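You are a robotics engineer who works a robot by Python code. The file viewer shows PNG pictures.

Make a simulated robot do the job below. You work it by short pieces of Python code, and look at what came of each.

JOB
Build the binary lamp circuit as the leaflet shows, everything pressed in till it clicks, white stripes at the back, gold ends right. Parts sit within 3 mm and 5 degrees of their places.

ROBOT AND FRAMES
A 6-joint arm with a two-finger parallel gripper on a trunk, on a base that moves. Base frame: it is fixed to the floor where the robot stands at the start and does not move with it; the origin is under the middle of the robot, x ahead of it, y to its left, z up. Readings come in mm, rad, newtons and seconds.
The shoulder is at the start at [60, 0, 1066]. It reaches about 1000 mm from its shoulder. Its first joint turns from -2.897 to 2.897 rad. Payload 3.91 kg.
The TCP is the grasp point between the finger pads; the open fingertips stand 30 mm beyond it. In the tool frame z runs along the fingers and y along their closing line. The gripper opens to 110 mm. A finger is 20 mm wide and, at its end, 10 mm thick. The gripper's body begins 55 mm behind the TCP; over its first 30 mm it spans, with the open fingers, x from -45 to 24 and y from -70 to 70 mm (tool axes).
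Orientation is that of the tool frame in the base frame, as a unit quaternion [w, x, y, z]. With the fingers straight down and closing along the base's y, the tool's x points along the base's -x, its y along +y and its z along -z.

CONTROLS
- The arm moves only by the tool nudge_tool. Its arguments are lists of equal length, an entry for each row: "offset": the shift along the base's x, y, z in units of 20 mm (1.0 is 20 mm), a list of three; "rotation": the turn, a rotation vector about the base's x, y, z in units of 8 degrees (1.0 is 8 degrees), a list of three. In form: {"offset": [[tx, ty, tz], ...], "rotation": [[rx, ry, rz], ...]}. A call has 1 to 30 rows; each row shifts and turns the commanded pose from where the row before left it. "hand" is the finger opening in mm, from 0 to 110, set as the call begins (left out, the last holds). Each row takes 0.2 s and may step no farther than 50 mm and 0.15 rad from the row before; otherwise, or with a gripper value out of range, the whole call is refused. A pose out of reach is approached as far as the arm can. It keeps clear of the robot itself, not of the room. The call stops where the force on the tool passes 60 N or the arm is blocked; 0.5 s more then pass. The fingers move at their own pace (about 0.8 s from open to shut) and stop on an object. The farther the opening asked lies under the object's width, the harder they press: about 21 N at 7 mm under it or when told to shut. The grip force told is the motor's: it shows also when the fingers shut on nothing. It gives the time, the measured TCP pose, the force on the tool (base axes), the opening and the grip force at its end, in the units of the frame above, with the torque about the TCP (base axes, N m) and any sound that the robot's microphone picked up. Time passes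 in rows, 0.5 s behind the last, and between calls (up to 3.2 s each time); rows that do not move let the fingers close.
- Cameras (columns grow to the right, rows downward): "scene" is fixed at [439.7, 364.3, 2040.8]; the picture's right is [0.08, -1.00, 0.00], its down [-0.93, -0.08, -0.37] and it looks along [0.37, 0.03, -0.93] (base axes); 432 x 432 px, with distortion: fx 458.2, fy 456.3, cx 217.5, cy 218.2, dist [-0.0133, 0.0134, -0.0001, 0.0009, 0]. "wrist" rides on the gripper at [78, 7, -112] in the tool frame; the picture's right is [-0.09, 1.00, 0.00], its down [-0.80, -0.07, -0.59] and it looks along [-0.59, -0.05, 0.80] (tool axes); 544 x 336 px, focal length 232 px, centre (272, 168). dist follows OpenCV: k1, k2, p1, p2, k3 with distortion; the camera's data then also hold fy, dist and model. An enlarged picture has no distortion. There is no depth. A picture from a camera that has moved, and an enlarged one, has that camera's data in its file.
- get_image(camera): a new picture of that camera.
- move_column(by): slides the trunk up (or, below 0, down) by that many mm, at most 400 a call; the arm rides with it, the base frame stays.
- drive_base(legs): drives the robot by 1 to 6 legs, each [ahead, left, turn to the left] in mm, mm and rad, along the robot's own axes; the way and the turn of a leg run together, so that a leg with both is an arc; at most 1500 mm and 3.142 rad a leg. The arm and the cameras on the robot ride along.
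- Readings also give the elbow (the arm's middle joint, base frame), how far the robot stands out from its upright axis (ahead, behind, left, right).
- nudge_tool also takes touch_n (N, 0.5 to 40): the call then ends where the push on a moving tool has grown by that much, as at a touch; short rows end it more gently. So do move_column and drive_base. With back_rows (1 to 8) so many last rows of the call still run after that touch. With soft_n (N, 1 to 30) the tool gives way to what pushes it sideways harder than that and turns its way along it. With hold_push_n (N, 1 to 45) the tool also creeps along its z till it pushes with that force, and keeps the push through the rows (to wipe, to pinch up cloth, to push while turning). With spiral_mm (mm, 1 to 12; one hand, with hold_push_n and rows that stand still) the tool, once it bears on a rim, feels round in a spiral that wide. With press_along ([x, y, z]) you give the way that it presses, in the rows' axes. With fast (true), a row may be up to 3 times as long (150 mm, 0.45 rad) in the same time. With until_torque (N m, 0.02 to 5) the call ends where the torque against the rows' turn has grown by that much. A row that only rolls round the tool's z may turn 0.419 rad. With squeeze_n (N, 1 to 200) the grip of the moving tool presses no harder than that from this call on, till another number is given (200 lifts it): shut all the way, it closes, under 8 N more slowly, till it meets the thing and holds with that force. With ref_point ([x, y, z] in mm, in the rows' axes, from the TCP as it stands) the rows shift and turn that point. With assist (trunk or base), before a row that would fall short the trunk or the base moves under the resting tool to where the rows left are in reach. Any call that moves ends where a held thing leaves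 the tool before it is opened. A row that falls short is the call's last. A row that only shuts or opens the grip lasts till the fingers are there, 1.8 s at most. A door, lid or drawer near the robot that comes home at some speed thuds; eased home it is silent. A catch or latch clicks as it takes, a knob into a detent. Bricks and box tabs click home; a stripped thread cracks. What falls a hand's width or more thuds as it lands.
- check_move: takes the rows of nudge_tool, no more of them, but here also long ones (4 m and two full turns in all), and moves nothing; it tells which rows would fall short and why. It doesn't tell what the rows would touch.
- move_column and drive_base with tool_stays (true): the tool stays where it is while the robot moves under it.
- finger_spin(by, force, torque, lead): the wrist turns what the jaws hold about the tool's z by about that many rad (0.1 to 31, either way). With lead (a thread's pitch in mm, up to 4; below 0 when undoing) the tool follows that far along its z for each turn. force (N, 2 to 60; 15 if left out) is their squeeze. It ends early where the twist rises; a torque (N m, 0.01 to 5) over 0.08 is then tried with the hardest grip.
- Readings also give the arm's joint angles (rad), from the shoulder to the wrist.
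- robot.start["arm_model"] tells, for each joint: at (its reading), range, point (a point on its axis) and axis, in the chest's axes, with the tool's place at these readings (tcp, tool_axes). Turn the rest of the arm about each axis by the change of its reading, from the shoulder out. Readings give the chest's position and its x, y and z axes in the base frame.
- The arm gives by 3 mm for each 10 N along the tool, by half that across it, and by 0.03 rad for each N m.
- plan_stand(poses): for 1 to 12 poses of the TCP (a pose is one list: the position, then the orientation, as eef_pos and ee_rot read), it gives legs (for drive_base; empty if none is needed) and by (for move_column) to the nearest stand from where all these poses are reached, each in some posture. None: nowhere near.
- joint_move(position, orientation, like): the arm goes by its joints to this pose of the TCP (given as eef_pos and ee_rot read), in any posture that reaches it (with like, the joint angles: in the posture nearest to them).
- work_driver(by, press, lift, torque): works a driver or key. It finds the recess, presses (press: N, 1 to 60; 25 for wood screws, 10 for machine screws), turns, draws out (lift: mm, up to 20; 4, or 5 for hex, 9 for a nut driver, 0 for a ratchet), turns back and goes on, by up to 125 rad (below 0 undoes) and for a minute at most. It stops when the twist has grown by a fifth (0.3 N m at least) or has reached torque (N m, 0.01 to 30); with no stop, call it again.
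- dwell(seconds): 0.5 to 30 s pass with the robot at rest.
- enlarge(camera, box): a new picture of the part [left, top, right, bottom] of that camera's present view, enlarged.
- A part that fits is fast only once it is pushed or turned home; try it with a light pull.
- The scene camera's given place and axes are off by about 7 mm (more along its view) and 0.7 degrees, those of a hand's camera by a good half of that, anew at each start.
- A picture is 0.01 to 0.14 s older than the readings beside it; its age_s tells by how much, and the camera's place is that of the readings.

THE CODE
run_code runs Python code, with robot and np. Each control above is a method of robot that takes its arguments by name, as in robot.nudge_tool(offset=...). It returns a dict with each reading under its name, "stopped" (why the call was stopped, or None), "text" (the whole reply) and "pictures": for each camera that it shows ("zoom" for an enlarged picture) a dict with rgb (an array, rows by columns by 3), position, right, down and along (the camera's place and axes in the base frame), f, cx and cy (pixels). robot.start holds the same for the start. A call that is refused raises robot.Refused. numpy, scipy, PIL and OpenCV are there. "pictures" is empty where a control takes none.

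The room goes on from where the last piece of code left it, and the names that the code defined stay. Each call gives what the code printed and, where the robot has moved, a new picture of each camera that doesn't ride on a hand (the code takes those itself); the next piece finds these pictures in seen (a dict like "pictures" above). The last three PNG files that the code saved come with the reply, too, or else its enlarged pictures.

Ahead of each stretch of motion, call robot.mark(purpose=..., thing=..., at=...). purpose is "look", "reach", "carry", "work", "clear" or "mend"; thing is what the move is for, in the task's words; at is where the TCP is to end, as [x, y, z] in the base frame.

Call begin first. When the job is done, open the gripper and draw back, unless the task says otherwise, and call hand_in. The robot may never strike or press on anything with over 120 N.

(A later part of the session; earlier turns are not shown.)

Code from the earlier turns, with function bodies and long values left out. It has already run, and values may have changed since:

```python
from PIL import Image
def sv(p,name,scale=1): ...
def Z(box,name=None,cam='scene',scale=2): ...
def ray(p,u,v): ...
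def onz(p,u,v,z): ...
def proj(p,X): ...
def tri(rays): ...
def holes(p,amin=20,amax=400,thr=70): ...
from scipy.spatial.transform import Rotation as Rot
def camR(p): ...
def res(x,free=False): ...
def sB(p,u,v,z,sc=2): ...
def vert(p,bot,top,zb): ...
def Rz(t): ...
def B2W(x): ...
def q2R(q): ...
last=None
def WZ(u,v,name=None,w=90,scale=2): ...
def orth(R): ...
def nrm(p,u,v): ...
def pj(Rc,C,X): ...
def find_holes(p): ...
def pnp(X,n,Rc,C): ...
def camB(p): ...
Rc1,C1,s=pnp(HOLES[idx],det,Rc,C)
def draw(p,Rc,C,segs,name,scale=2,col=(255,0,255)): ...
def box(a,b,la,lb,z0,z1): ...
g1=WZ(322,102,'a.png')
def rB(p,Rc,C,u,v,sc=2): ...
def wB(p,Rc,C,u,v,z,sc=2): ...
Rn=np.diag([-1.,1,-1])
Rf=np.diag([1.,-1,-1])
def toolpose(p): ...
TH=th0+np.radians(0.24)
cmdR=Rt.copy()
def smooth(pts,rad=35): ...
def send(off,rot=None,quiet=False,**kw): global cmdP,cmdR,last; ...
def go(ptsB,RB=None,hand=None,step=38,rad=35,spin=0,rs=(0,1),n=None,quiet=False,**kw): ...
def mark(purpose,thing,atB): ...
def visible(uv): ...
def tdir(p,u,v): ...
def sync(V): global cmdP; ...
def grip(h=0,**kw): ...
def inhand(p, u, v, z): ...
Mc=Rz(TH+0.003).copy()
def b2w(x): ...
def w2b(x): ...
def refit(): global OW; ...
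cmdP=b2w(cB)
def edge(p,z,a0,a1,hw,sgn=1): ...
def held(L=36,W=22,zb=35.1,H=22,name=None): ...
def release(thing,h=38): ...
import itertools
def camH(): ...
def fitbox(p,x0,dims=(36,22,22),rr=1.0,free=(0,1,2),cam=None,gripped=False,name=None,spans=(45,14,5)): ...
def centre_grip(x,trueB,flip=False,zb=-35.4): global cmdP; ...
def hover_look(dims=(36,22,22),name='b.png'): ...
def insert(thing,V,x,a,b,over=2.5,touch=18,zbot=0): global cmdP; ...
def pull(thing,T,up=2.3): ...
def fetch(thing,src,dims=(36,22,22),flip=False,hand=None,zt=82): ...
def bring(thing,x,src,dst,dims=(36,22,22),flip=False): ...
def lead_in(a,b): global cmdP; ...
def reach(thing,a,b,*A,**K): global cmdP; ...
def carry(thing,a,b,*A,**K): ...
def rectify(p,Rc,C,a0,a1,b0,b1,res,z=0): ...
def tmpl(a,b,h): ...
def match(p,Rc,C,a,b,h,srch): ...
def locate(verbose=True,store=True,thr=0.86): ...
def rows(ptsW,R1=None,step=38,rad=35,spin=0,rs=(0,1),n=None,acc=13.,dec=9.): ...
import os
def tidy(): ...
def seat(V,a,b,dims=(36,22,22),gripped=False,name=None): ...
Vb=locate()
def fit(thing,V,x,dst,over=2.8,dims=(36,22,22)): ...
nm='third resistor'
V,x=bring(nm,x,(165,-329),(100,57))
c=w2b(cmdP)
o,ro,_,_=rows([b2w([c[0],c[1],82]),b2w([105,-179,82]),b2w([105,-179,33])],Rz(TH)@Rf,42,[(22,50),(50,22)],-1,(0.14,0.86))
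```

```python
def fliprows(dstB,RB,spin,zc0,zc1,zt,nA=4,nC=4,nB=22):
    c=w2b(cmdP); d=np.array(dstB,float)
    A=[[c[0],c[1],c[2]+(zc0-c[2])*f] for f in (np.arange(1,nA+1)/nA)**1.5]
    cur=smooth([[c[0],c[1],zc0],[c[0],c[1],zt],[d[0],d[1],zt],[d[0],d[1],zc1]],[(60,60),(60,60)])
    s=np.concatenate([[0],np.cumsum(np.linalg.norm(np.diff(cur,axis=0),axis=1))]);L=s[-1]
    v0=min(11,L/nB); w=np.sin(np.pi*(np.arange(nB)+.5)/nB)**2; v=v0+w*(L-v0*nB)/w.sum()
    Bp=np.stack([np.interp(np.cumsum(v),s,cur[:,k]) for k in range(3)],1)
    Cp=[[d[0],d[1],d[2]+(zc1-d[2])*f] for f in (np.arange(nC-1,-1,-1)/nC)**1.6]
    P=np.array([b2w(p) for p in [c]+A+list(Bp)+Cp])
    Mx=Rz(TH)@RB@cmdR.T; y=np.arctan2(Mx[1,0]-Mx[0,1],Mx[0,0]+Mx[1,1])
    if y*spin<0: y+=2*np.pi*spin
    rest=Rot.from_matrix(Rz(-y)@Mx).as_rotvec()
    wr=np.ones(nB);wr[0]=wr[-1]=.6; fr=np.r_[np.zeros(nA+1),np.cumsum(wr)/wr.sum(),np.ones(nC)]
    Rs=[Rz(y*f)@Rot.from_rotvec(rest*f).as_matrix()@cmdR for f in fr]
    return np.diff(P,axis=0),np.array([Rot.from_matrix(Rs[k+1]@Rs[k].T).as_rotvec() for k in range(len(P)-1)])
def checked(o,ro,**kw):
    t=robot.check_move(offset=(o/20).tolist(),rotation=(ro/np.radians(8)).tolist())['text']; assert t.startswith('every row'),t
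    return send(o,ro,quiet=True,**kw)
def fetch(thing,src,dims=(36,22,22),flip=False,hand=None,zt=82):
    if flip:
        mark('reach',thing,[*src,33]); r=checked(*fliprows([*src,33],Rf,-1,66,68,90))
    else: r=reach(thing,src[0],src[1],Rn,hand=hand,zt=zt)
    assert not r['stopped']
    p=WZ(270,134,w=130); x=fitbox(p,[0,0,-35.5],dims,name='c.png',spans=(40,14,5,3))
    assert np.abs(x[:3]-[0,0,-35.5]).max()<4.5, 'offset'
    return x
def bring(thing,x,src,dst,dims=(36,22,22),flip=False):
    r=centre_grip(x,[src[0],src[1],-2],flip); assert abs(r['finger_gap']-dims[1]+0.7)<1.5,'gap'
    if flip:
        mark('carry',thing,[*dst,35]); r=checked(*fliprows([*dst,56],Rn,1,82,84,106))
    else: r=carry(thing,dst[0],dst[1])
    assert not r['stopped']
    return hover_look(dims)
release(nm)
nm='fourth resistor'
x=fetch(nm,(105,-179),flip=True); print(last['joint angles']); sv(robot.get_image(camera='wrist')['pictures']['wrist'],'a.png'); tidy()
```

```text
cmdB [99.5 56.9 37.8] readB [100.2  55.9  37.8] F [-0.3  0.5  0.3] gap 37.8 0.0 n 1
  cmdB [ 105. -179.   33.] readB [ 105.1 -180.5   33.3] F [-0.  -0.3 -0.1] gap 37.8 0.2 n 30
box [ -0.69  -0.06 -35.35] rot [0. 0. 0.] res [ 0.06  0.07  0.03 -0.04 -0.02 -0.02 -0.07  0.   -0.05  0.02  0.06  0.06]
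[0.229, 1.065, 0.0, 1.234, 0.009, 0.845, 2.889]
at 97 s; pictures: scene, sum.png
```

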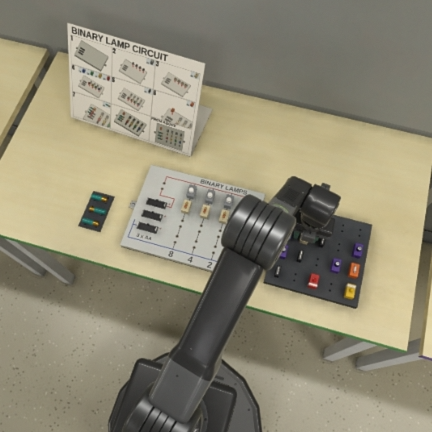

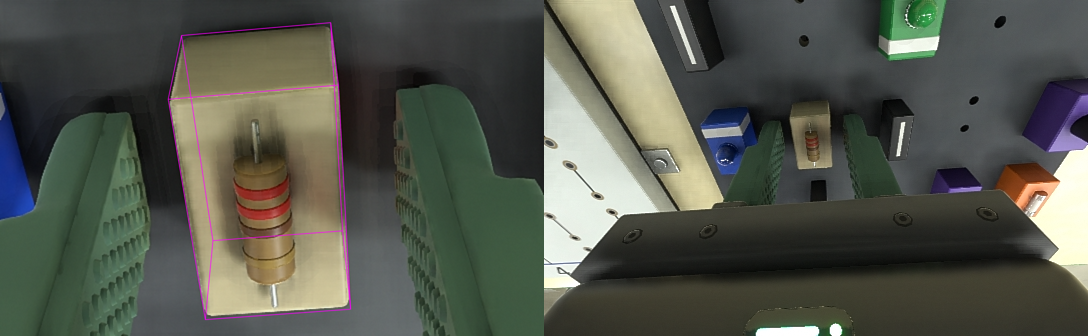

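```python
V,x=bring(nm,x,(105,-179),(100,0),flip=True); T=fit(nm,V,x,(100,0)); tidy()
```

```text
cmdB [ 106. -179.   33.] readB [ 105.4 -180.2   33.5] F [-0.1 -0.9  0.7] gap 21.0 20.6 n 3
  cmdB [100.  -0.  56.] readB [100.5  -1.3  56.4] F [-0.2 -0.4  0.2] gap 21.0 20.7 n 30
marks 4 / 25 rms 0.02 mm sd [0.06 0.06 0.2 ] | tcpB [100.99   0.15  55.88] minus cmd [ 0.99  0.15 -0.12] rot deg [-0.19  0.22  0.05] vs prior [-0.   -0.   -0.01]
box [  0.42   0.1  -35.78] rot [0. 0. 0.] res [-0.    0.06 -0.05 -0.01  0.   -0.04  0.08  0.01 -0.01  0.03]
  cmdB [99.7  0.  32.6] readB [100.2  -1.7  36.1] F [ 0.2 -0.6  5.5] gap 21.0 21.2 n 6
heard snap
  cmdB [99.7  0.  38.2] readB [101.6  -0.6  39.1] F [-0.6  0.3  1.2] gap 21.0 20.5 n 3
pull mean force [-0.22, -0.01, -0.38] pop
marks 4 / 20 rms 0.03 mm sd [0.06 0.06 0.2 ] | tcpB [99.8  -0.17 38.73] minus cmd [ 0.08 -0.18  0.5 ] rot deg [-0.08  0.22  0.04] vs prior [-0.02 -0.    0.02]
box [100.07  -0.11   3.06] rot [0. 0. 0.] res [ 0.03  0.03 -0.04 -0.   -0.01 -0.01  0.03 -0.   -0.    0.03]
Traceback (most recent call last):
  File "code38", line 2, in <module>
    V,x=bring(nm,x,(105,-179),(100,0),flip=True); T=fit(nm,V,x,(100,0)); tidy()
                                                    ~~~^^^^^^^^^^^^^^^^
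  File "code36", line 7, in fit
    s=seat(Vb,*dst,dims,gripped=True); assert abs(s[2])<1.0 and not r.get('heard'),'seat'
                                              ^^^^^^^^^^^^^^^^^^^^^^^^^^^^^^^^^^^^
AssertionError: seat
at 106 s; pictures: scene, b.png, a.png
```

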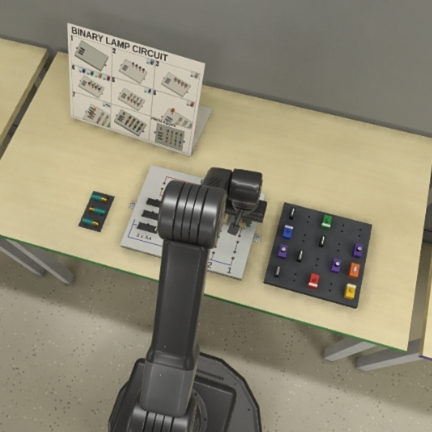

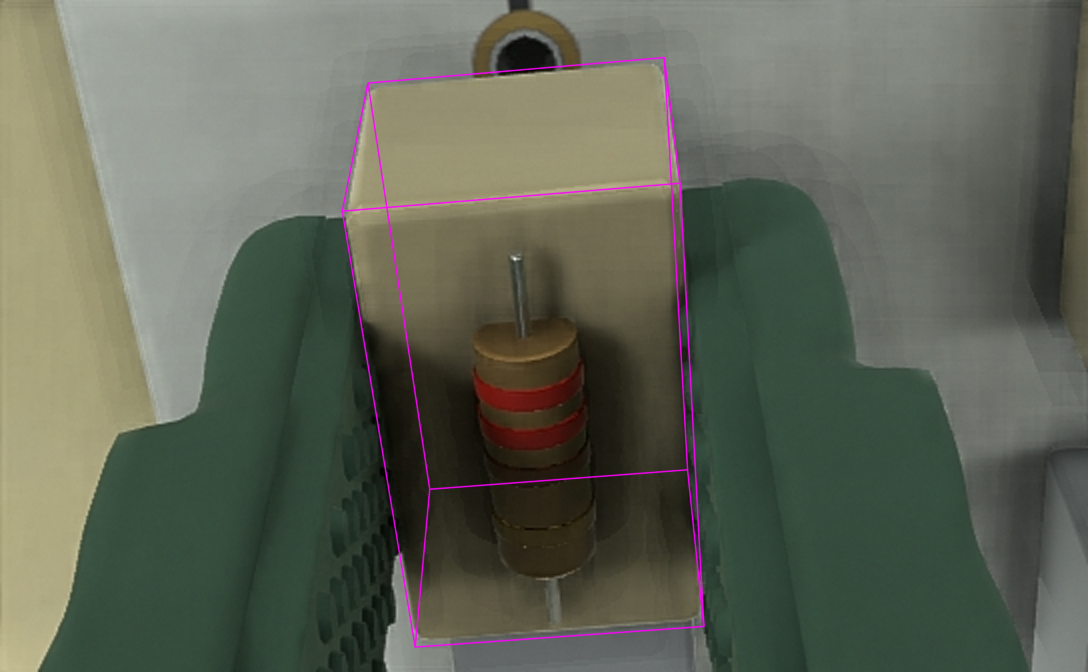

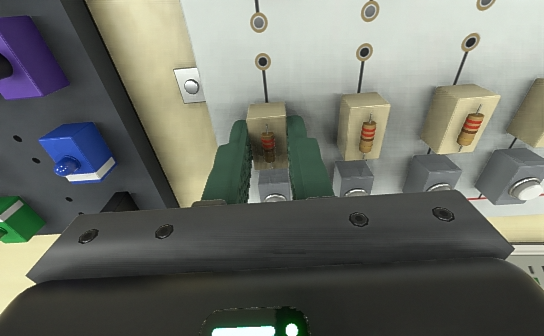

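```python
def pull(thing,T,up=None,aim=2.5):
    c=w2b(cmdP); Fz=last['contact_force'][2]; dz=float(np.clip((Fz+aim)/2.3,1.5,5.2)); mark('work',thing,c+[0,0,dz])
    r=send([[0,0,dz*.6],[0,0,dz*.4],[0,0,0],[0,0,0]],quiet=True); print('pull mean force',r['mean force'],r.get('heard')); return r
c=w2b(cmdP); mark('mend',nm,[c[0],c[1],54])
go([[c[0],c[1],54]],quiet=True)
V,x=hover_look(); T=fit(nm,V,x,(100,0),over=3.2); tidy()
```

```text
cmdB [99.7  0.  54. ] readB [100.8  -2.4  56. ] F [ 0.3  1.  -0.1] gap 21.0 20.4 n 3
marks 4 / 25 rms 0.03 mm sd [0.07 0.06 0.21] | tcpB [98.84 -1.11 54.13] minus cmd [-0.88 -1.12  0.13] rot deg [-0.06  0.2   0.07] vs prior [-0.01 -0.   -0.07]
box [  0.42   0.09 -35.74] rot [0. 0. 0.] res [ 0.04  0.05 -0.03 -0.03 -0.02 -0.02  0.04  0.    0.01  0.01]
  cmdB [99.7 -0.1 32.2] readB [101.2  -1.   37.3] F [-3.3 -3.9  9.6] gap 21.0 20.5 n 6
heard snap
  cmdB [99.7 -0.1 37.4] readB [101.2  -1.   37.3] F [-2.1 -0.3 -2.7] gap 21.0 20.2 n 4
pull mean force [-3.09, -0.46, -1.57] None
marks 4 / 20 rms 0.02 mm sd [0.06 0.06 0.19] | tcpB [99.85 -0.04 35.61] minus cmd [ 0.14  0.02 -1.78] rot deg [-0.08  0.19  0.02] vs prior [-0.   -0.   -0.02]
box [100.15   0.    -0.05] rot [0. 0. 0.] res [ 0.03  0.03 -0.   -0.04  0.   -0.04 -0.    0.03 -0.    0.03]
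at 110 s; pictures: scene, sum.png
```

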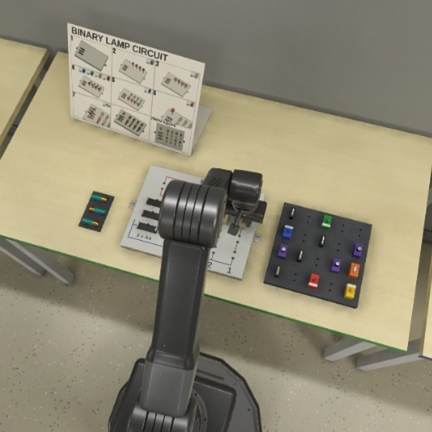

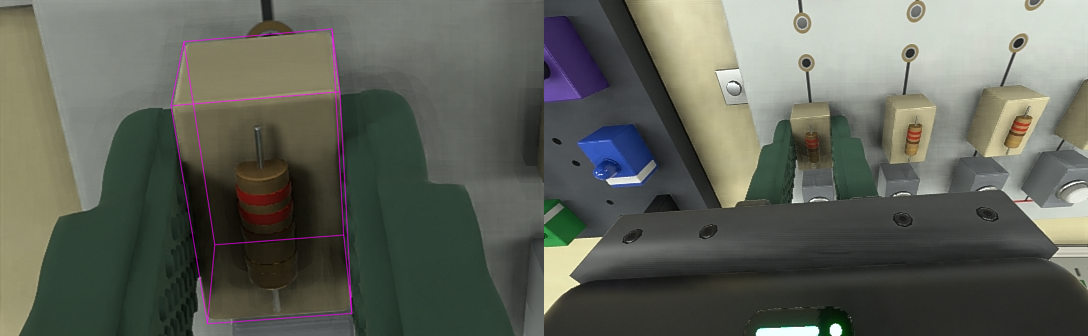

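```python
release(nm)
nm='blue lamp'
x=fetch(nm,(105,-129)); V,x=bring(nm,x,(105,-129),(50,0)); tidy()
```

```text
cmdB [99.7 -0.1 37.4] readB [101.5   0.1  37.7] F [ 0.2  0.4 -0.3] gap 37.9 0.1 n 1
  cmdB [ 105. -129.   33.] readB [ 107.  -130.3   33.1] F [-0.6 -1.1 -0.3] gap 37.9 0.1 n 11
box [ -0.57  -0.35 -35.24] rot [0. 0. 0.] res [ 0.05  0.13  0.04  0.19 -0.04 -0.04 -0.05 -0.05 -0.01  0.02  0.    0.  ]
  cmdB [ 104.1 -129.4   33. ] readB [ 105.  -130.3   33.6] F [-1.   0.2 -0.1] gap 20.8 21.0 n 3
  cmdB [50. -0. 56.] readB [51.   0.  57.3] F [ 0.7  0.6 -1. ] gap 20.9 21.1 n 11
marks 11 / 23 rms 0.02 mm sd [0.06 0.05 0.17] | tcpB [49.05  0.49 57.36] minus cmd [-0.95  0.49  1.36] rot deg [ 0.04 -0.07  0.04] vs prior [ 0.01 -0.02 -0.02]
box [  1.62   0.18 -35.62] rot [0. 0. 0.] res [ 0.18  0.11 -0.04  0.03  0.03 -0.08 -0.06  0.01 -0.05  0.02]
at 117 s; pictures: scene, sum.png
```

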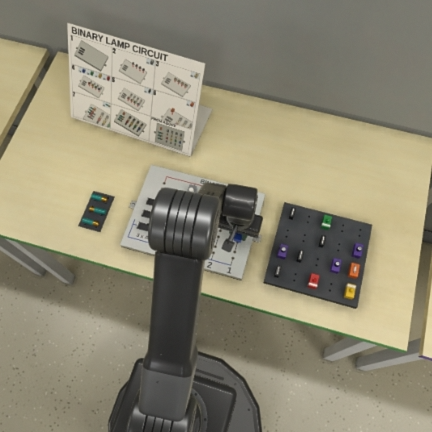

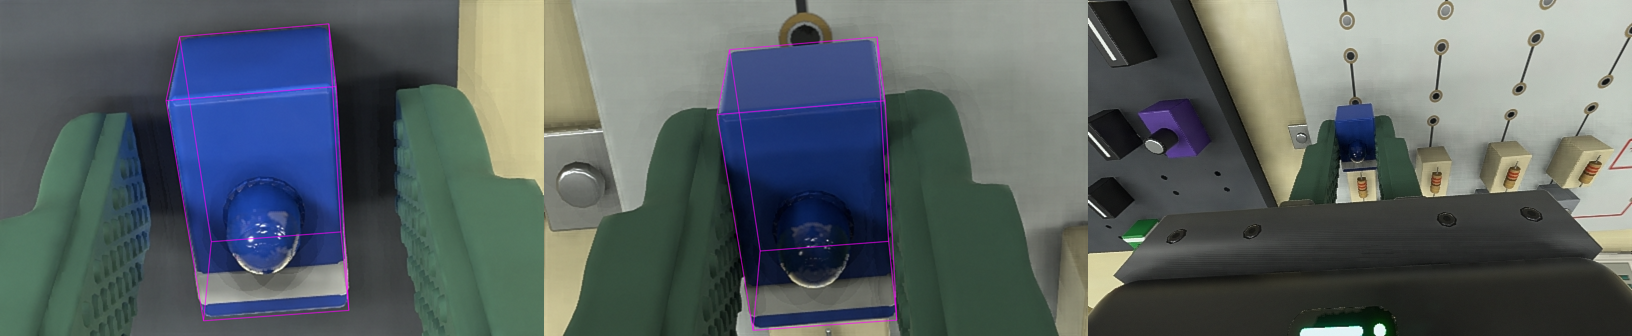

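```python
T=fit(nm,V,x,(50,0),over=3.0); release(nm)
nm='green lamp'
x=fetch(nm,(165,-229),flip=True); V,x=bring(nm,x,(165,-229),(50,57),flip=True); tidy()
```

```text
cmdB [48.3 -0.2 32.3] readB [48.4 -0.6 36.5] F [-0.8  0.3 10.6] gap 20.9 21.6 n 7
heard snap
  cmdB [48.3 -0.2 37.5] readB [48.5 -0.7 36.5] F [ 2.3 -0.2 -3.8] gap 20.9 20.6 n 4
pull mean force [0.96, 0.44, -3.57] None
marks 8 / 20 rms 0.03 mm sd [0.06 0.05 0.16] | tcpB [48.83 -0.14 34.77] minus cmd [ 0.49  0.06 -2.7 ] rot deg [ 0.17 -0.03  0.04] vs prior [-0.01 -0.03 -0.04]
box [50.39 -0.04 -0.75] rot [0. 0. 0.] res [ 0.04 -0.05 -0.05 -0.05  0.   -0.07  0.04  0.04  0.09  0.12]
  cmdB [48.3 -0.2 37.5] readB [49.3 -1.1 37.4] F [-0.2 -0.5  0.4] gap 38.0 0.1 n 1
  cmdB [ 165. -229.   33.] readB [ 166.6 -228.2   32. ] F [ 0.5 -0.3  0.2] gap 38.0 0.1 n 30
box [  1.61   0.16 -37.32] rot [0. 0. 0.] res [ 0.33  0.32  0.04  0.23 -0.06 -0.03 -0.08 -0.04 -0.08  0.03  0.04 -0.  ]
  cmdB [ 163.7 -229.    31.1] readB [ 166.5 -229.9   31.4] F [-0.8 -0.4 -0.1] gap 21.2 20.4 n 3
  cmdB [50. 57. 56.] readB [49.6 55.8 55.2] F [-0.   0.2 -0.3] gap 21.2 21.3 n 30
marks 10 / 26 rms 0.03 mm sd [0.05 0.05 0.11] | tcpB [49.59 57.49 53.47] minus cmd [-0.41  0.49 -2.53] rot deg [-0.09  0.03  0.06] vs prior [ 0.04 -0.07 -0.04]
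box [  0.82   0.14 -33.49] rot [0. 0. 0.] res [ 0.16 -0.1   0.07  0.03 -0.    0.04 -0.14 -0.17 -0.14  0.13]
at 135 s; pictures: scene, sum.png
```

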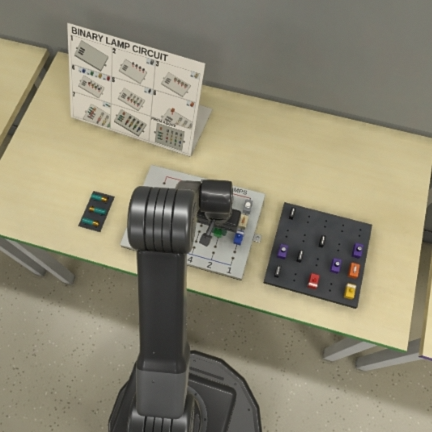

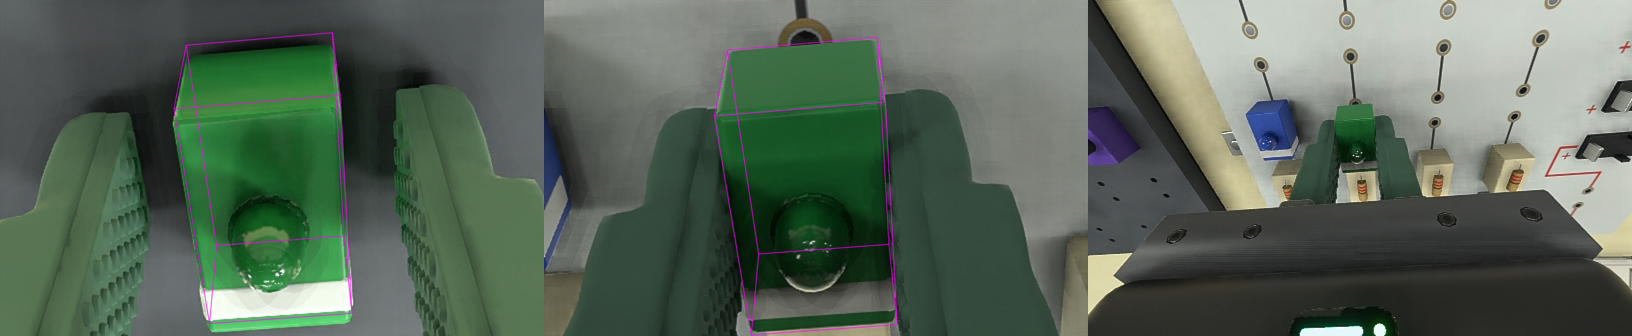

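```python
p=WZ(270,136,w=144); x=fitbox(p,[0.8,0.1,-33.5],gripped=True,name='a.png',spans=(8,4,3))
```

```text
box [  1.07   0.1  -33.91] rot [0. 0. 0.] res [-0.01 -0.06  0.12  0.08  0.05  0.05 -0.12 -0.19 -0.07 -0.06]
at 135 s; pictures: a.png
```

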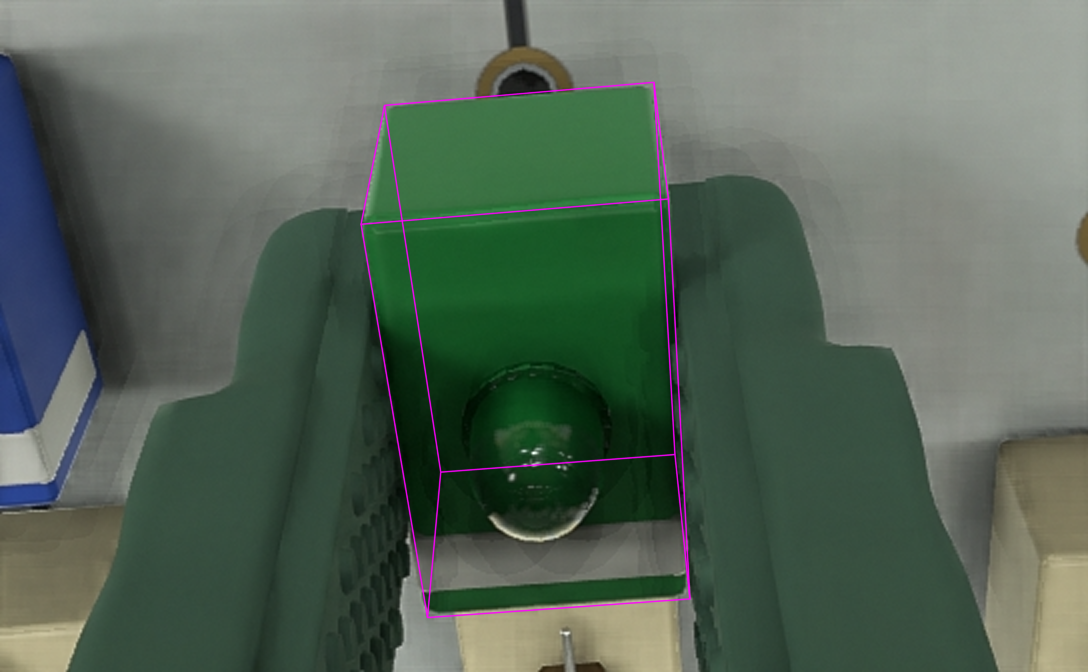

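```python
import io,contextlib,re
def bestbox(p,dims,name=None,gripped=False):
    best=None
    for a0,b0 in itertools.product((-3,-1.5,0,1.5,3),(0.1,) if gripped else (-3,-1.5,0,1.5,3)):
        buf=io.StringIO()
        with contextlib.redirect_stdout(buf): x=fitbox(p,[a0,b0,-35.3],dims,gripped=gripped,spans=(12,5,3))
        res=np.array([float(t) for t in re.findall(r'-?\d+\.\d*',buf.getvalue().split('res')[1])])
        sc_=np.sqrt((res**2).mean())+0.01*abs(x[2]+35.4)+(1 if len(res)<10 else 0)
        if best is None or sc_<best[0]: best=(sc_,x)
    return fitbox(p,best[1][:3],dims,gripped=gripped,spans=(3,3),name=name)
def fetch(thing,src,dims=(36,22,22),flip=False,hand=None,zt=82):
    if flip:
        mark('reach',thing,[*src,33]); r=checked(*fliprows([*src,33],Rf,-1,66,68,90))
    else: r=reach(thing,src[0],src[1],Rn,hand=hand,zt=zt)
    assert not r['stopped']
    x=bestbox(WZ(270,136,w=144),dims,'c.png')
    assert np.abs(x[:3]-[0,0,-35.5]).max()<4.5, 'offset'
    return x
def hover_look(dims=(36,22,22),name='b.png'):
    V=locate(); sv(V['w'],'a.png',1)
    return V,bestbox(WZ(270,136,w=144),dims,name,gripped=True)
def seat(V,a,b,dims=(36,22,22),gripped=False,name=None):
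    uv=pj(V['Rc'],V['C'],np.array([a,b,11.]))[0]*231.7+[272,168]
    p=WZ(uv[0],uv[1]+3,w=144); return fitbox(p,[a,b,0],dims,cam=(V['Rc'],V['C']),gripped=gripped,spans=(8,4,3),name=name)
x[:3]=[0.9,0.1,-33.6]
T=fit(nm,V,x,(50,57),over=3.0); release(nm)
nm='yellow lamp'
x=fetch(nm,(-15,-329)); V,x=bring(nm,x,(-15,-329),(50,114)); tidy()
```

```text
cmdB [49.1 57.  30.3] readB [51.1 56.2 33.3] F [ 3.  -0.6  6.3] gap 21.2 20.6 n 6
heard snap
  cmdB [49.1 57.  34.1] readB [51.1 56.2 33.3] F [ 3.   3.5 -2.9] gap 21.2 21.1 n 4
pull mean force [2.99, 2.65, -3.3] None
marks 12 / 26 rms 0.03 mm sd [0.04 0.04 0.09] | tcpB [49.75 56.86 32.42] minus cmd [ 0.64 -0.09 -1.66] rot deg [ 0.09 -0.09  0.06] vs prior [ 0.03 -0.06 -0.02]
box [50.5  57.   -0.99] rot [0. 0. 0.] res [-0.06 -0.15 -0.02 -0.06  0.01 -0.04  0.06  0.09  0.11  0.11]
  cmdB [49.1 57.  34.1] readB [50.7 56.1 33.6] F [-0.4 -0.3 -0.3] gap 37.9 0.1 n 1
  cmdB [ -15. -329.   33.] readB [ -14.8 -330.7   33.7] F [-0.5  0.5 -0.3] gap 37.9 0.0 n 17
box [ -0.08   1.5  -36.1 ] rot [0. 0. 0.] res [ 0.08  0.09  0.04  0.17 -0.04 -0.04 -0.03 -0.07  0.    0.   -0.03  0.04]
  cmdB [ -15.  -327.6   32.3] readB [ -13.4 -329.1   33. ] F [-0.   0.1  0.5] gap 21.2 21.0 n 3
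  cmdB [ 50. 114.  56.] readB [ 49.8 115.2  57. ] F [-0.1 -0.2 -0.2] gap 20.9 20.9 n 18
marks 11 / 26 rms 0.04 mm sd [0.04 0.06 0.06] | tcpB [ 49.75 116.24  55.97] minus cmd [-0.25  2.24 -0.03] rot deg [0.11 0.09 0.07] vs prior [ 0.06 -0.1  -0.11]
box [  0.12   0.06 -35.81] rot [0. 0. 0.] res [ 0.07  0.08 -0.08 -0.04 -0.04 -0.04  0.07  0.03  0.04  0.04]
at 149 s; pictures: scene, sum.png
```

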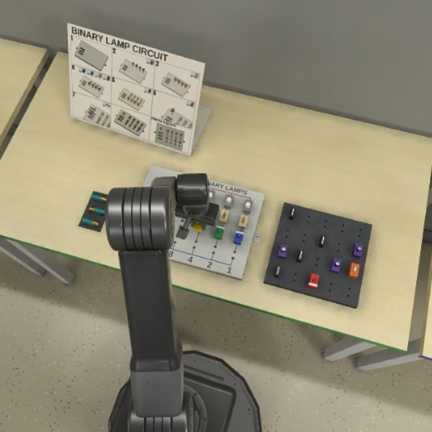

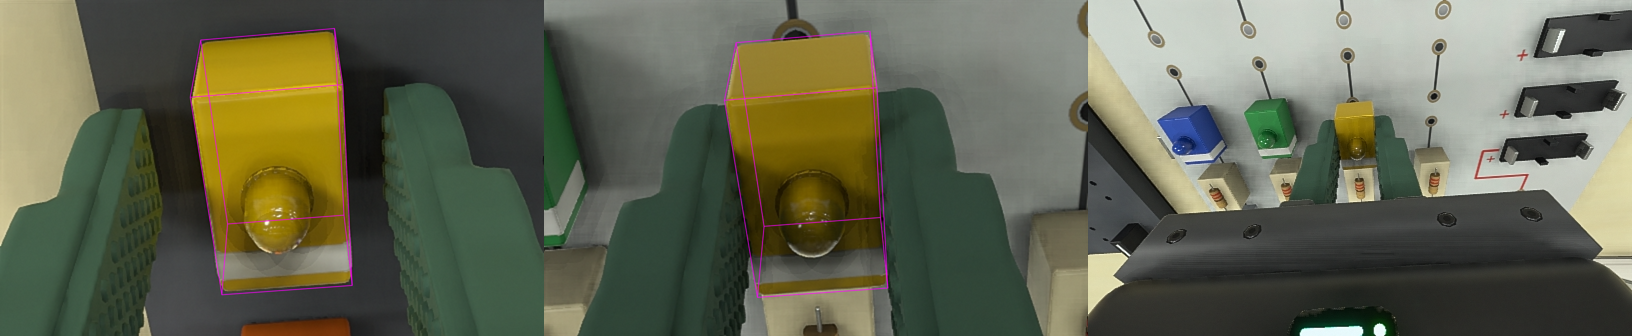

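```python
def fit(thing,V,x,dst,over=2.8,dims=(36,22,22)):
    assert V['ok'] and np.abs(x[:3]-[0,0,-35.4]).max()<3 and abs(x[1]-.1)<.4 and V['sd'][3:].max()<.35,'look'
    r,T=insert(thing,V,x,*dst,over=over)
    assert r.get('heard')=='snap' and not r['stopped'],'no snap'
    r=pull(thing,T); Vb=locate(store=False); sv(Vb['w'],'a.png',1)
    s=seat(Vb,*dst,dims,gripped=True); assert -2<s[2]<0.8 and not r.get('heard'),'seat'
    return T
x[:3]+=[-0.2,0,0.3]
T=fit(nm,V,x,(50,114),over=3.0); release(nm)
nm='red lamp'
x=fetch(nm,(-15,-229),flip=True); V,x=bring(nm,x,(-15,-229),(50,171),flip=True); tidy()
```

```text
cmdB [ 50.1 113.9  32.2] readB [ 50.6 113.8  36.7] F [-2.2  2.1 10.5] gap 20.9 20.7 n 6
heard snap
  cmdB [ 50.1 113.9  37.4] readB [ 50.5 113.9  36.8] F [ 0.4  1.2 -3.4] gap 20.9 21.0 n 4
pull mean force [0.86, 0.33, -2.87] None
marks 11 / 26 rms 0.03 mm sd [0.03 0.04 0.05] | tcpB [ 50.18 113.91  35.31] minus cmd [ 0.05  0.05 -2.05] rot deg [0.14 0.04 0.05] vs prior [ 0.08 -0.07 -0.01]
box [ 50.51 113.94  -1.04] rot [0. 0. 0.] res [ 0.05 -0.1  -0.04 -0.04 -0.03 -0.03  0.03  0.03  0.13  0.2 ]
  cmdB [ 50.1 113.9  37.4] readB [ 50.4 112.7  38.7] F [ 0.7 -0.4 -0.6] gap 37.8 0.1 n 1
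  cmdB [ -15. -229.   33.] readB [ -14.8 -233.2   34.6] F [-0.9  1.  -0.1] gap 37.8 0.0 n 30
box [ -0.63  -1.76 -34.6 ] rot [0. 0. 0.] res [-0.05 -0.01 -0.06  0.05  0.05  0.05  0.04  0.04 -0.04 -0.04 -0.07 -0.06]
  cmdB [ -14.1 -227.1   33.8] readB [ -14.1 -228.3   34. ] F [-0.4  0.  -0.1] gap 21.1 21.1 n 3
  cmdB [ 50. 171.  56.] readB [ 51.8 170.7  56.1] F [ 0.1 -0.1  0.1] gap 20.7 21.2 n 30
marks 9 / 26 rms 0.03 mm sd [0.04 0.05 0.06] | tcpB [ 52.03 172.64  55.79] minus cmd [ 2.03  1.64 -0.21] rot deg [-0.01  0.07 -0.17] vs prior [-0.01 -0.04 -0.02]
box [  1.57  -0.01 -37.71] rot [0. 0. 0.] res [ 0.04 -0.03  0.09  0.05  0.05  0.01 -0.15 -0.14 -0.07 -0.03]
at 166 s; pictures: scene, sum.png
```

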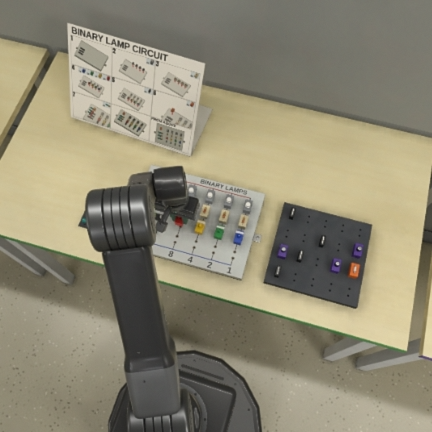

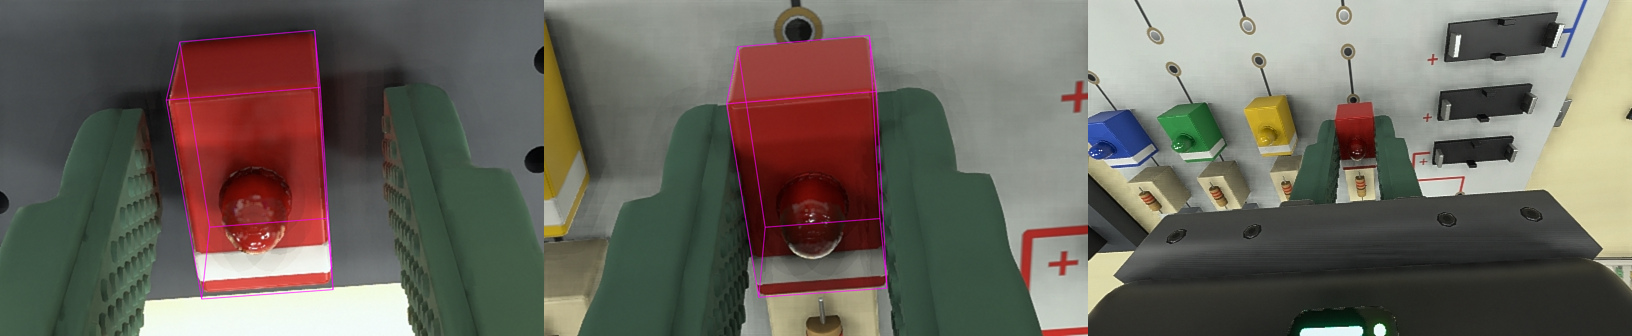

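```python
p=WZ(270,136,w=120)
x1=fitbox(p,x[:3],gripped=True,name='a.png',spans=(4,3))
x2=fitbox(p,x[:3],gripped=True,free=(0,1,2,4),spans=(4,3))
```

```text
box [  1.43  -0.02 -37.53] rot [0. 0. 0.] res [-0.03  0.01  0.04  0.01  0.04  0.   -0.2   0.06 -0.06 -0.02]
box [  1.57  -0.02 -37.46] rot [ 0.   -1.31  0.  ] res [ 0.    0.01  0.03  0.03  0.04  0.   -0.17  0.01 -0.06 -0.03]
at 166 s; pictures: a.png
```

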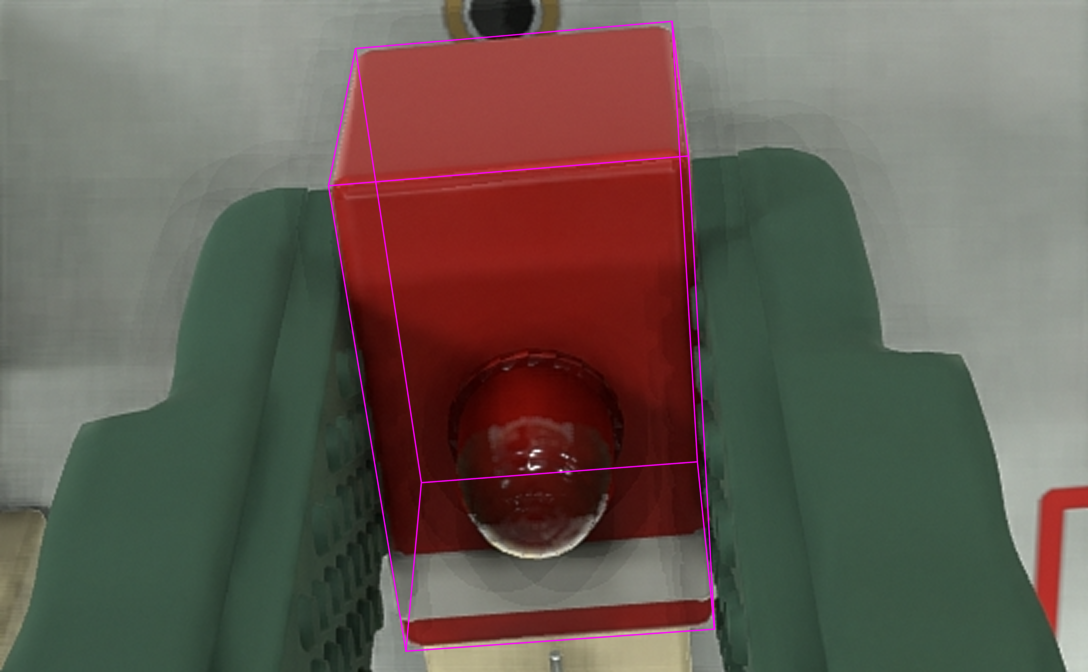

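```python
x[:3]=[1.1,0.03,-36.9]
T=fit(nm,V,x,(50,171),over=3.0); release(nm,h=31)
LK=(30,12,22)
nm='first black link'
x=fetch(nm,(-15,-129),LK); tidy()
```

```text
cmdB [ 48.9 171.   33.6] readB [ 50.4 170.   36.7] F [3.4 0.1 7.1] gap 20.7 21.5 n 6
heard snap
  cmdB [ 48.9 171.   37.7] readB [ 50.4 170.   36.7] F [ 5.4  1.  -2.9] gap 20.7 21.1 n 4
pull mean force [5.71, -0.05, -2.84] None
marks 11 / 26 rms 0.03 mm sd [0.03 0.04 0.05] | tcpB [ 49.16 170.91  36.25] minus cmd [ 0.21 -0.08 -1.48] rot deg [ 0.04 -0.24 -0.17] vs prior [ 0.03 -0.03 -0.  ]
box [ 50.5  171.    -1.05] rot [0. 0. 0.] res [ 0.01 -0.04 -0.04 -0.08 -0.03 -0.03  0.05  0.09  0.11  0.14]
  cmdB [ 48.9 171.   37.7] readB [ 48.8 170.2  38. ] F [-0.1  0.1  0.2] gap 30.9 0.0 n 1
  cmdB [ -15. -129.   33.] readB [ -15.6 -130.2   33.9] F [-0.2 -0.2  0. ] gap 30.9 0.2 n 15
box [  0.14  -0.09 -32.86] rot [0. 0. 0.] res [ 0.09 -0.22 -0.03 -0.03  0.02  0.06  0.05  0.   -0.1  -0.06  0.01 -0.24]
at 174 s; pictures: scene, sum.png
```

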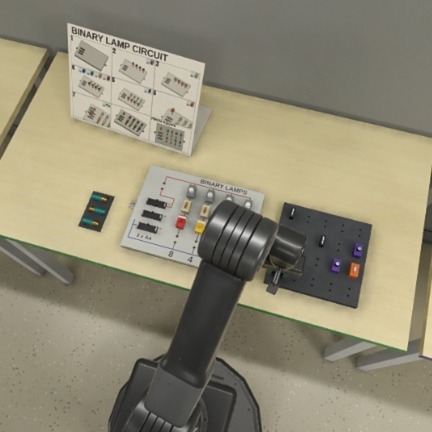

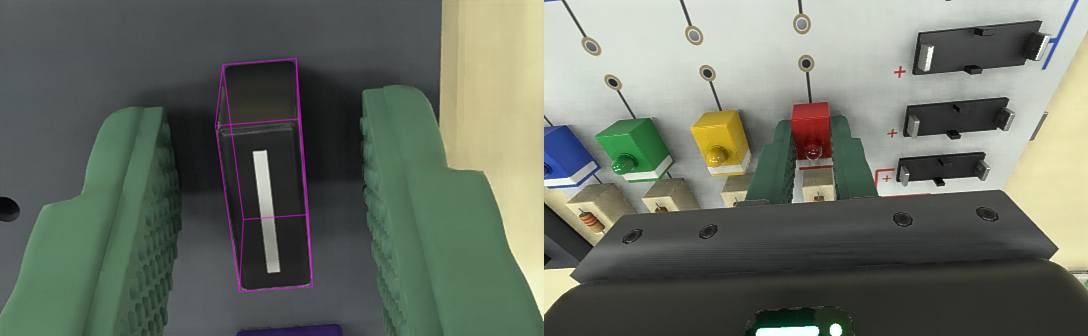

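```python
V=locate()
p=WZ(270,136,w=110)
for d in [(30,12,22),(30,12,24),(30,12,25),(30,12,26),(31,12,24)]:
    print(d,end=' '); fitbox(p,[0.5,-.1,-35],d,spans=(8,4,3),name='a.png' if d==(30,12,24) else None)
for d in [(30,12,22),(30,12,24),(30,12,26)]:
    print(d,end=' '); fitbox(g1,[-15,-129,-2],d,cam=(Rc1,C1),spans=(5,3))
```

```text
marks 4 / 7 rms 0.01 mm sd [0.17 0.24 0.32] | tcpB [ -15.91 -128.94   33.29] minus cmd [-0.91  0.06  0.29] rot deg [-0.01  0.02 -0.12] vs prior [ 0.  0. -0.]
(30, 12, 22) box [  0.1   -0.04 -32.76] rot [0. 0. 0.] res [ 0.12 -0.15 -0.06 -0.07  0.04  0.04  0.06 -0.   -0.12 -0.08 -0.03 -0.  ]
(30, 12, 24) box [  1.68  -0.25 -36.79] rot [0. 0. 0.] res [ 0.15 -0.15  0.07  0.07 -0.03 -0.03  0.01 -0.05  0.07  0.06  0.1  -0.13]
(30, 12, 25) box [  2.49  -0.33 -38.82] rot [0. 0. 0.] res [ 0.18 -0.09  0.13  0.13 -0.07 -0.04 -0.01 -0.07  0.16  0.18  0.17 -0.07]
(30, 12, 26) box [  1.66  -0.19 -36.75] rot [0. 0. 0.] res [-0.04 -0.28  0.03  0.03 -0.02 -0.02  0.11  0.16  0.06 -0.13]
(31, 12, 24) box [  3.22  -0.42 -39.42] rot [0. 0. 0.] res [ 0.26 -0.01  0.2   0.22 -0.09 -0.05 -0.01 -0.11  0.12  0.14  0.22 -0.03]
(30, 12, 22) box [ -15.67 -129.53    0.4 ] rot [0. 0. 0.] res [ 0.02  0.02 -0.01  0.05  0.08  0.08  0.06  0.06 -0.32 -0.36 -0.27 -0.27]
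(30, 12, 24) box [ -12.97 -127.74   -7.28] rot [0. 0. 0.] res [-0.04 -0.04 -0.07 -0.01  0.08  0.08  0.05  0.05 -0.05 -0.1  -0.05 -0.05]
(30, 12, 26) box [ -11.   -126.45  -13.25] rot [0. 0. 0.] res [-0.16 -0.16 -0.23 -0.12 -0.02 -0.02 -0.   -0.    0.11  0.11  0.1   0.1 ]
at 174 s; pictures: a.png
```

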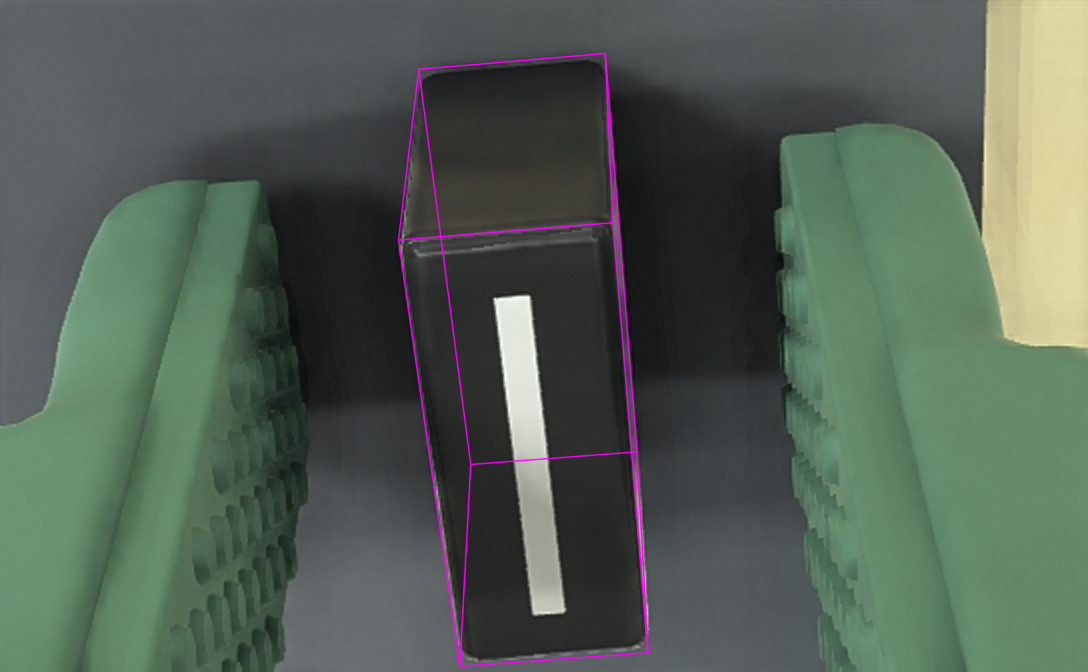

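```python
LK=(29.74,11.9,23.8)
x=bestbox(WZ(270,136,w=144),LK,'c.png')
x[:3]=[0.9,-0.06,-35.6]
V,x=bring(nm,x,(-15,-129),(0,171),LK); tidy()
```

```text
box [  1.02  -0.2  -35.54] rot [0. 0. 0.] res [ 0.15 -0.16  0.08  0.08 -0.06 -0.02 -0.   -0.04  0.07  0.11  0.13 -0.13]
  cmdB [ -15. -129.   33.] readB [ -16.4 -129.9   33.9] F [ 1.  -0.8 -0.3] gap 11.1 21.2 n 1
  cmdB [  0. 171.  56.] readB [  1.8 168.8  56.4] F [0.2 0.5 0.2] gap 11.0 21.0 n 15
marks 18 / 26 rms 0.03 mm sd [0.03 0.04 0.04] | tcpB [  0.   169.8   55.14] minus cmd [ 0.   -1.2  -0.86] rot deg [-0.02 -0.01 -0.18] vs prior [-0.03  0.04  0.04]
box [  1.77  -0.06 -35.88] rot [0. 0. 0.] res [-0.03 -0.17 -0.01  0.03  0.05 -0.03 -0.04  0.04 -0.01  0.08]
at 179 s; pictures: scene, sum.png
```

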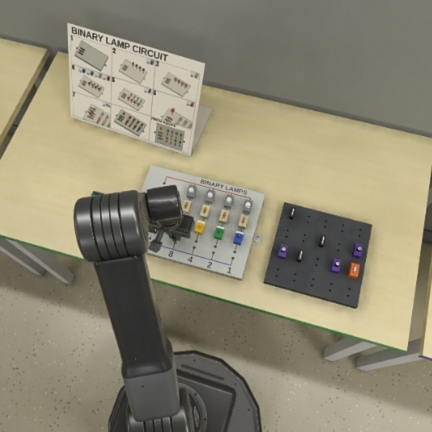

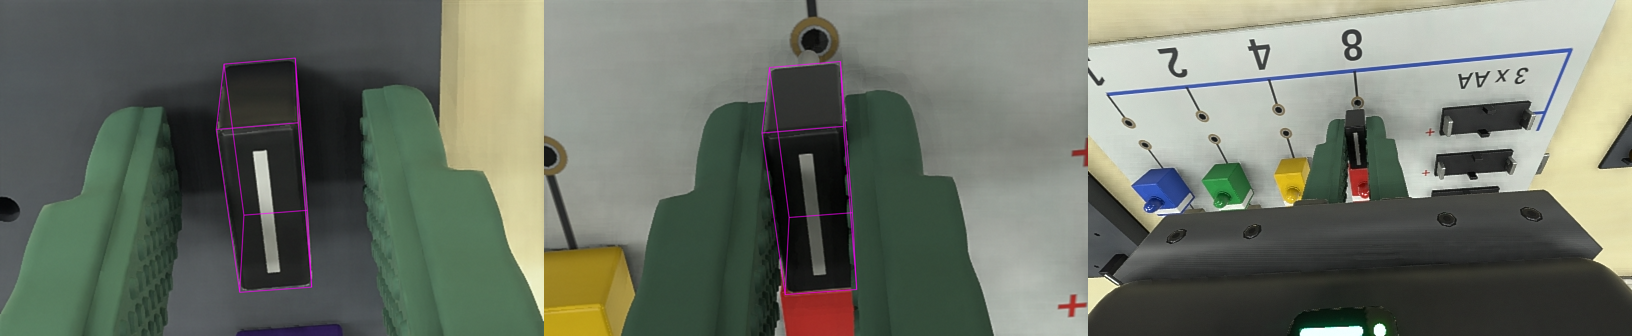

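```python
T=fit(nm,V,x,(0,171),over=3.0,dims=LK); release(nm,h=30)
nm='second black link'
x=fetch(nm,(45,-179),LK); V,x=bring(nm,x,(45,-179),(0,114),LK); tidy()
```

```text
cmdB [ -1.8 171.1  32.5] readB [  0.1 170.   37.1] F [ 0.6 -0.3  7.9] gap 11.0 20.5 n 6
heard snap
  cmdB [ -1.8 171.1  37. ] readB [  0.2 170.1  37.1] F [ 0.9 -1.5 -6.6] gap 11.0 21.1 n 4
pull mean force [0.35, -1.75, -5.84] None
marks 18 / 26 rms 0.02 mm sd [0.02 0.03 0.03] | tcpB [ -1.52 170.93  35.56] minus cmd [ 0.25 -0.15 -1.49] rot deg [ 0.02 -0.05 -0.16] vs prior [ 0.02  0.02 -0.08]
box [  0.13 171.01   0.12] rot [0. 0. 0.] res [-0.04  0.05  0.04  0.   -0.07  0.26 -0.32  0.03 -0.13 -0.08]
  cmdB [ -1.8 171.1  37. ] readB [ -1.4 171.   37.4] F [ 0.4  0.5 -0.3] gap 29.9 0.0 n 1
  cmdB [  45. -179.   33.] readB [  47.2 -179.6   35.8] F [ 0.5 -0.   0.5] gap 29.9 0.1 n 16
box [ -1.18  -0.5  -37.65] rot [0. 0. 0.] res [-0.03 -0.04 -0.05 -0.01 -0.04 -0.    0.03 -0.05  0.04  0.15  0.04  0.12]
  cmdB [  43.5 -179.6   30.8] readB [  44.7 -179.4   33.6] F [ 0.4 -0.4  1.1] gap 11.1 21.3 n 3
  cmdB [  0. 114.  56.] readB [ -0.6 111.7  56. ] F [-0.3 -0.1 -0.3] gap 11.1 20.8 n 15
marks 15 / 26 rms 0.03 mm sd [0.03 0.04 0.04] | tcpB [ -0.98 112.61  55.51] minus cmd [-0.98 -1.39 -0.49] rot deg [ 0.    0.09 -0.13] vs prior [-0.03  0.02  0.01]
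box [  0.14  -0.   -35.65] rot [0. 0. 0.] res [-0.04 -0.19 -0.02  0.02  0.05 -0.04 -0.04  0.07 -0.02  0.23]
at 192 s; pictures: scene, sum.png
```

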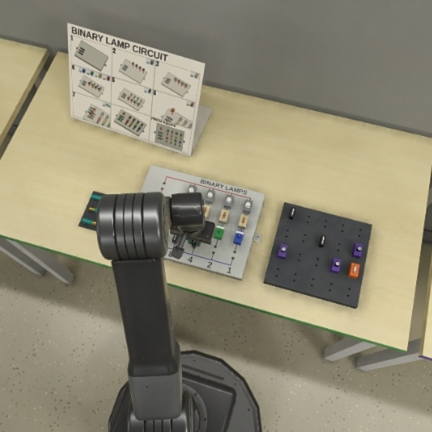

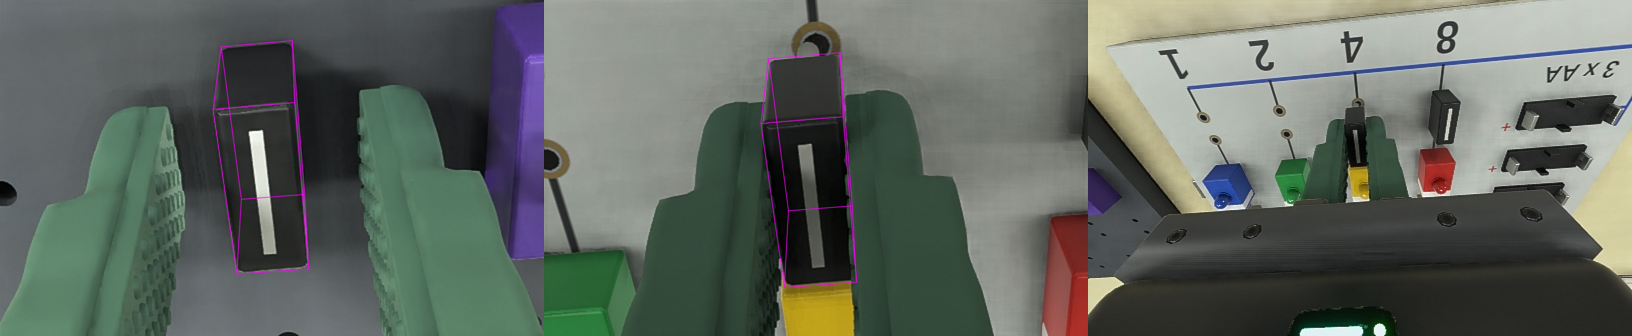

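```python
def pull(thing,T,up=None,aim=2.5):
    c=w2b(cmdP); k=np.interp(c[0],[0,50,100],[3.1,2.6,2.35]); Fz=last['contact_force'][2]; dz=float(np.clip((Fz+aim)/k,1.5,5.2)); mark('work',thing,c+[0,0,dz])
    r=send([[0,0,dz*.6],[0,0,dz*.4],[0,0,0],[0,0,0]],quiet=True); print('pull mean force',r['mean force'],r.get('heard')); return r
T=fit(nm,V,x,(0,114),over=3.0,dims=LK); release(nm,h=30)
nm='third black link'
x=fetch(nm,(105,-229),LK); V,x=bring(nm,x,(105,-229),(0,57),LK); tidy()
```

```text
cmdB [ -0.1 114.   32.3] readB [  1.3 113.4  35.4] F [ 0.5 -3.4  9.9] gap 11.1 20.9 n 6
heard snap
  cmdB [ -0.1 114.   36.3] readB [  1.3 113.4  35.4] F [ 1.6 -4.6 -0.3] gap 11.1 21.1 n 4
pull mean force [0.27, -4.22, -1.02] None
marks 14 / 26 rms 0.03 mm sd [0.02 0.03 0.04] | tcpB [  0.07 113.99  35.44] minus cmd [ 0.16 -0.01 -0.86] rot deg [-0.02  0.02 -0.12] vs prior [ 0.01  0.03 -0.04]
box [ -0.74 114.15   2.17] rot [0. 0. 0.] res [-0.19 -0.01  0.04  0.04  0.05  0.01 -0.12 -0.   -0.1  -0.14]
Traceback (most recent call last):
  File "code50", line 5, in <module>
    T=fit(nm,V,x,(0,114),over=3.0,dims=LK); release(nm,h=30)
  File "code44", line 7, in fit
    s=seat(Vb,*dst,dims,gripped=True); assert -2<s[2]<0.8 and not r.get('heard'),'seat'
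                                              ^^^^^^^^^^^^^^^^^^^^^^^^^^^^^^^^^^
AssertionError: seat
at 195 s; pictures: scene, a.png
```

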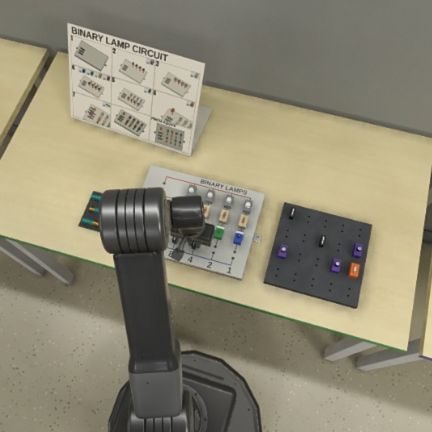

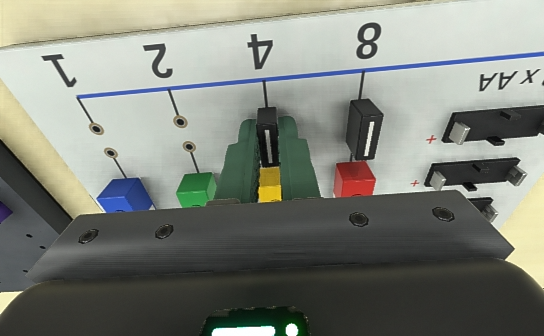

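```python
Vb=locate(); p=WZ(270,132,w=100)
x1=fitbox(p,[0.14,0,-35.65],LK,gripped=True,spans=(3,2),name='a.png')
draw(p,Vb['Rc'],Vb['C'],box(0,114,30,12,0,24),'a.png')
```

```text
marks 14 / 26 rms 0.03 mm sd [0.02 0.03 0.04] | tcpB [  0.08 113.99  35.44] minus cmd [ 0.16 -0.01 -0.86] rot deg [-0.02  0.02 -0.12] vs prior [ 0.01  0.03 -0.04]
box [ -0.21   0.06 -34.88] rot [0. 0. 0.] res [-0.06  0.02 -0.01 -0.01  0.06  0.01 -0.01]
at 195 s; pictures: a.png
```

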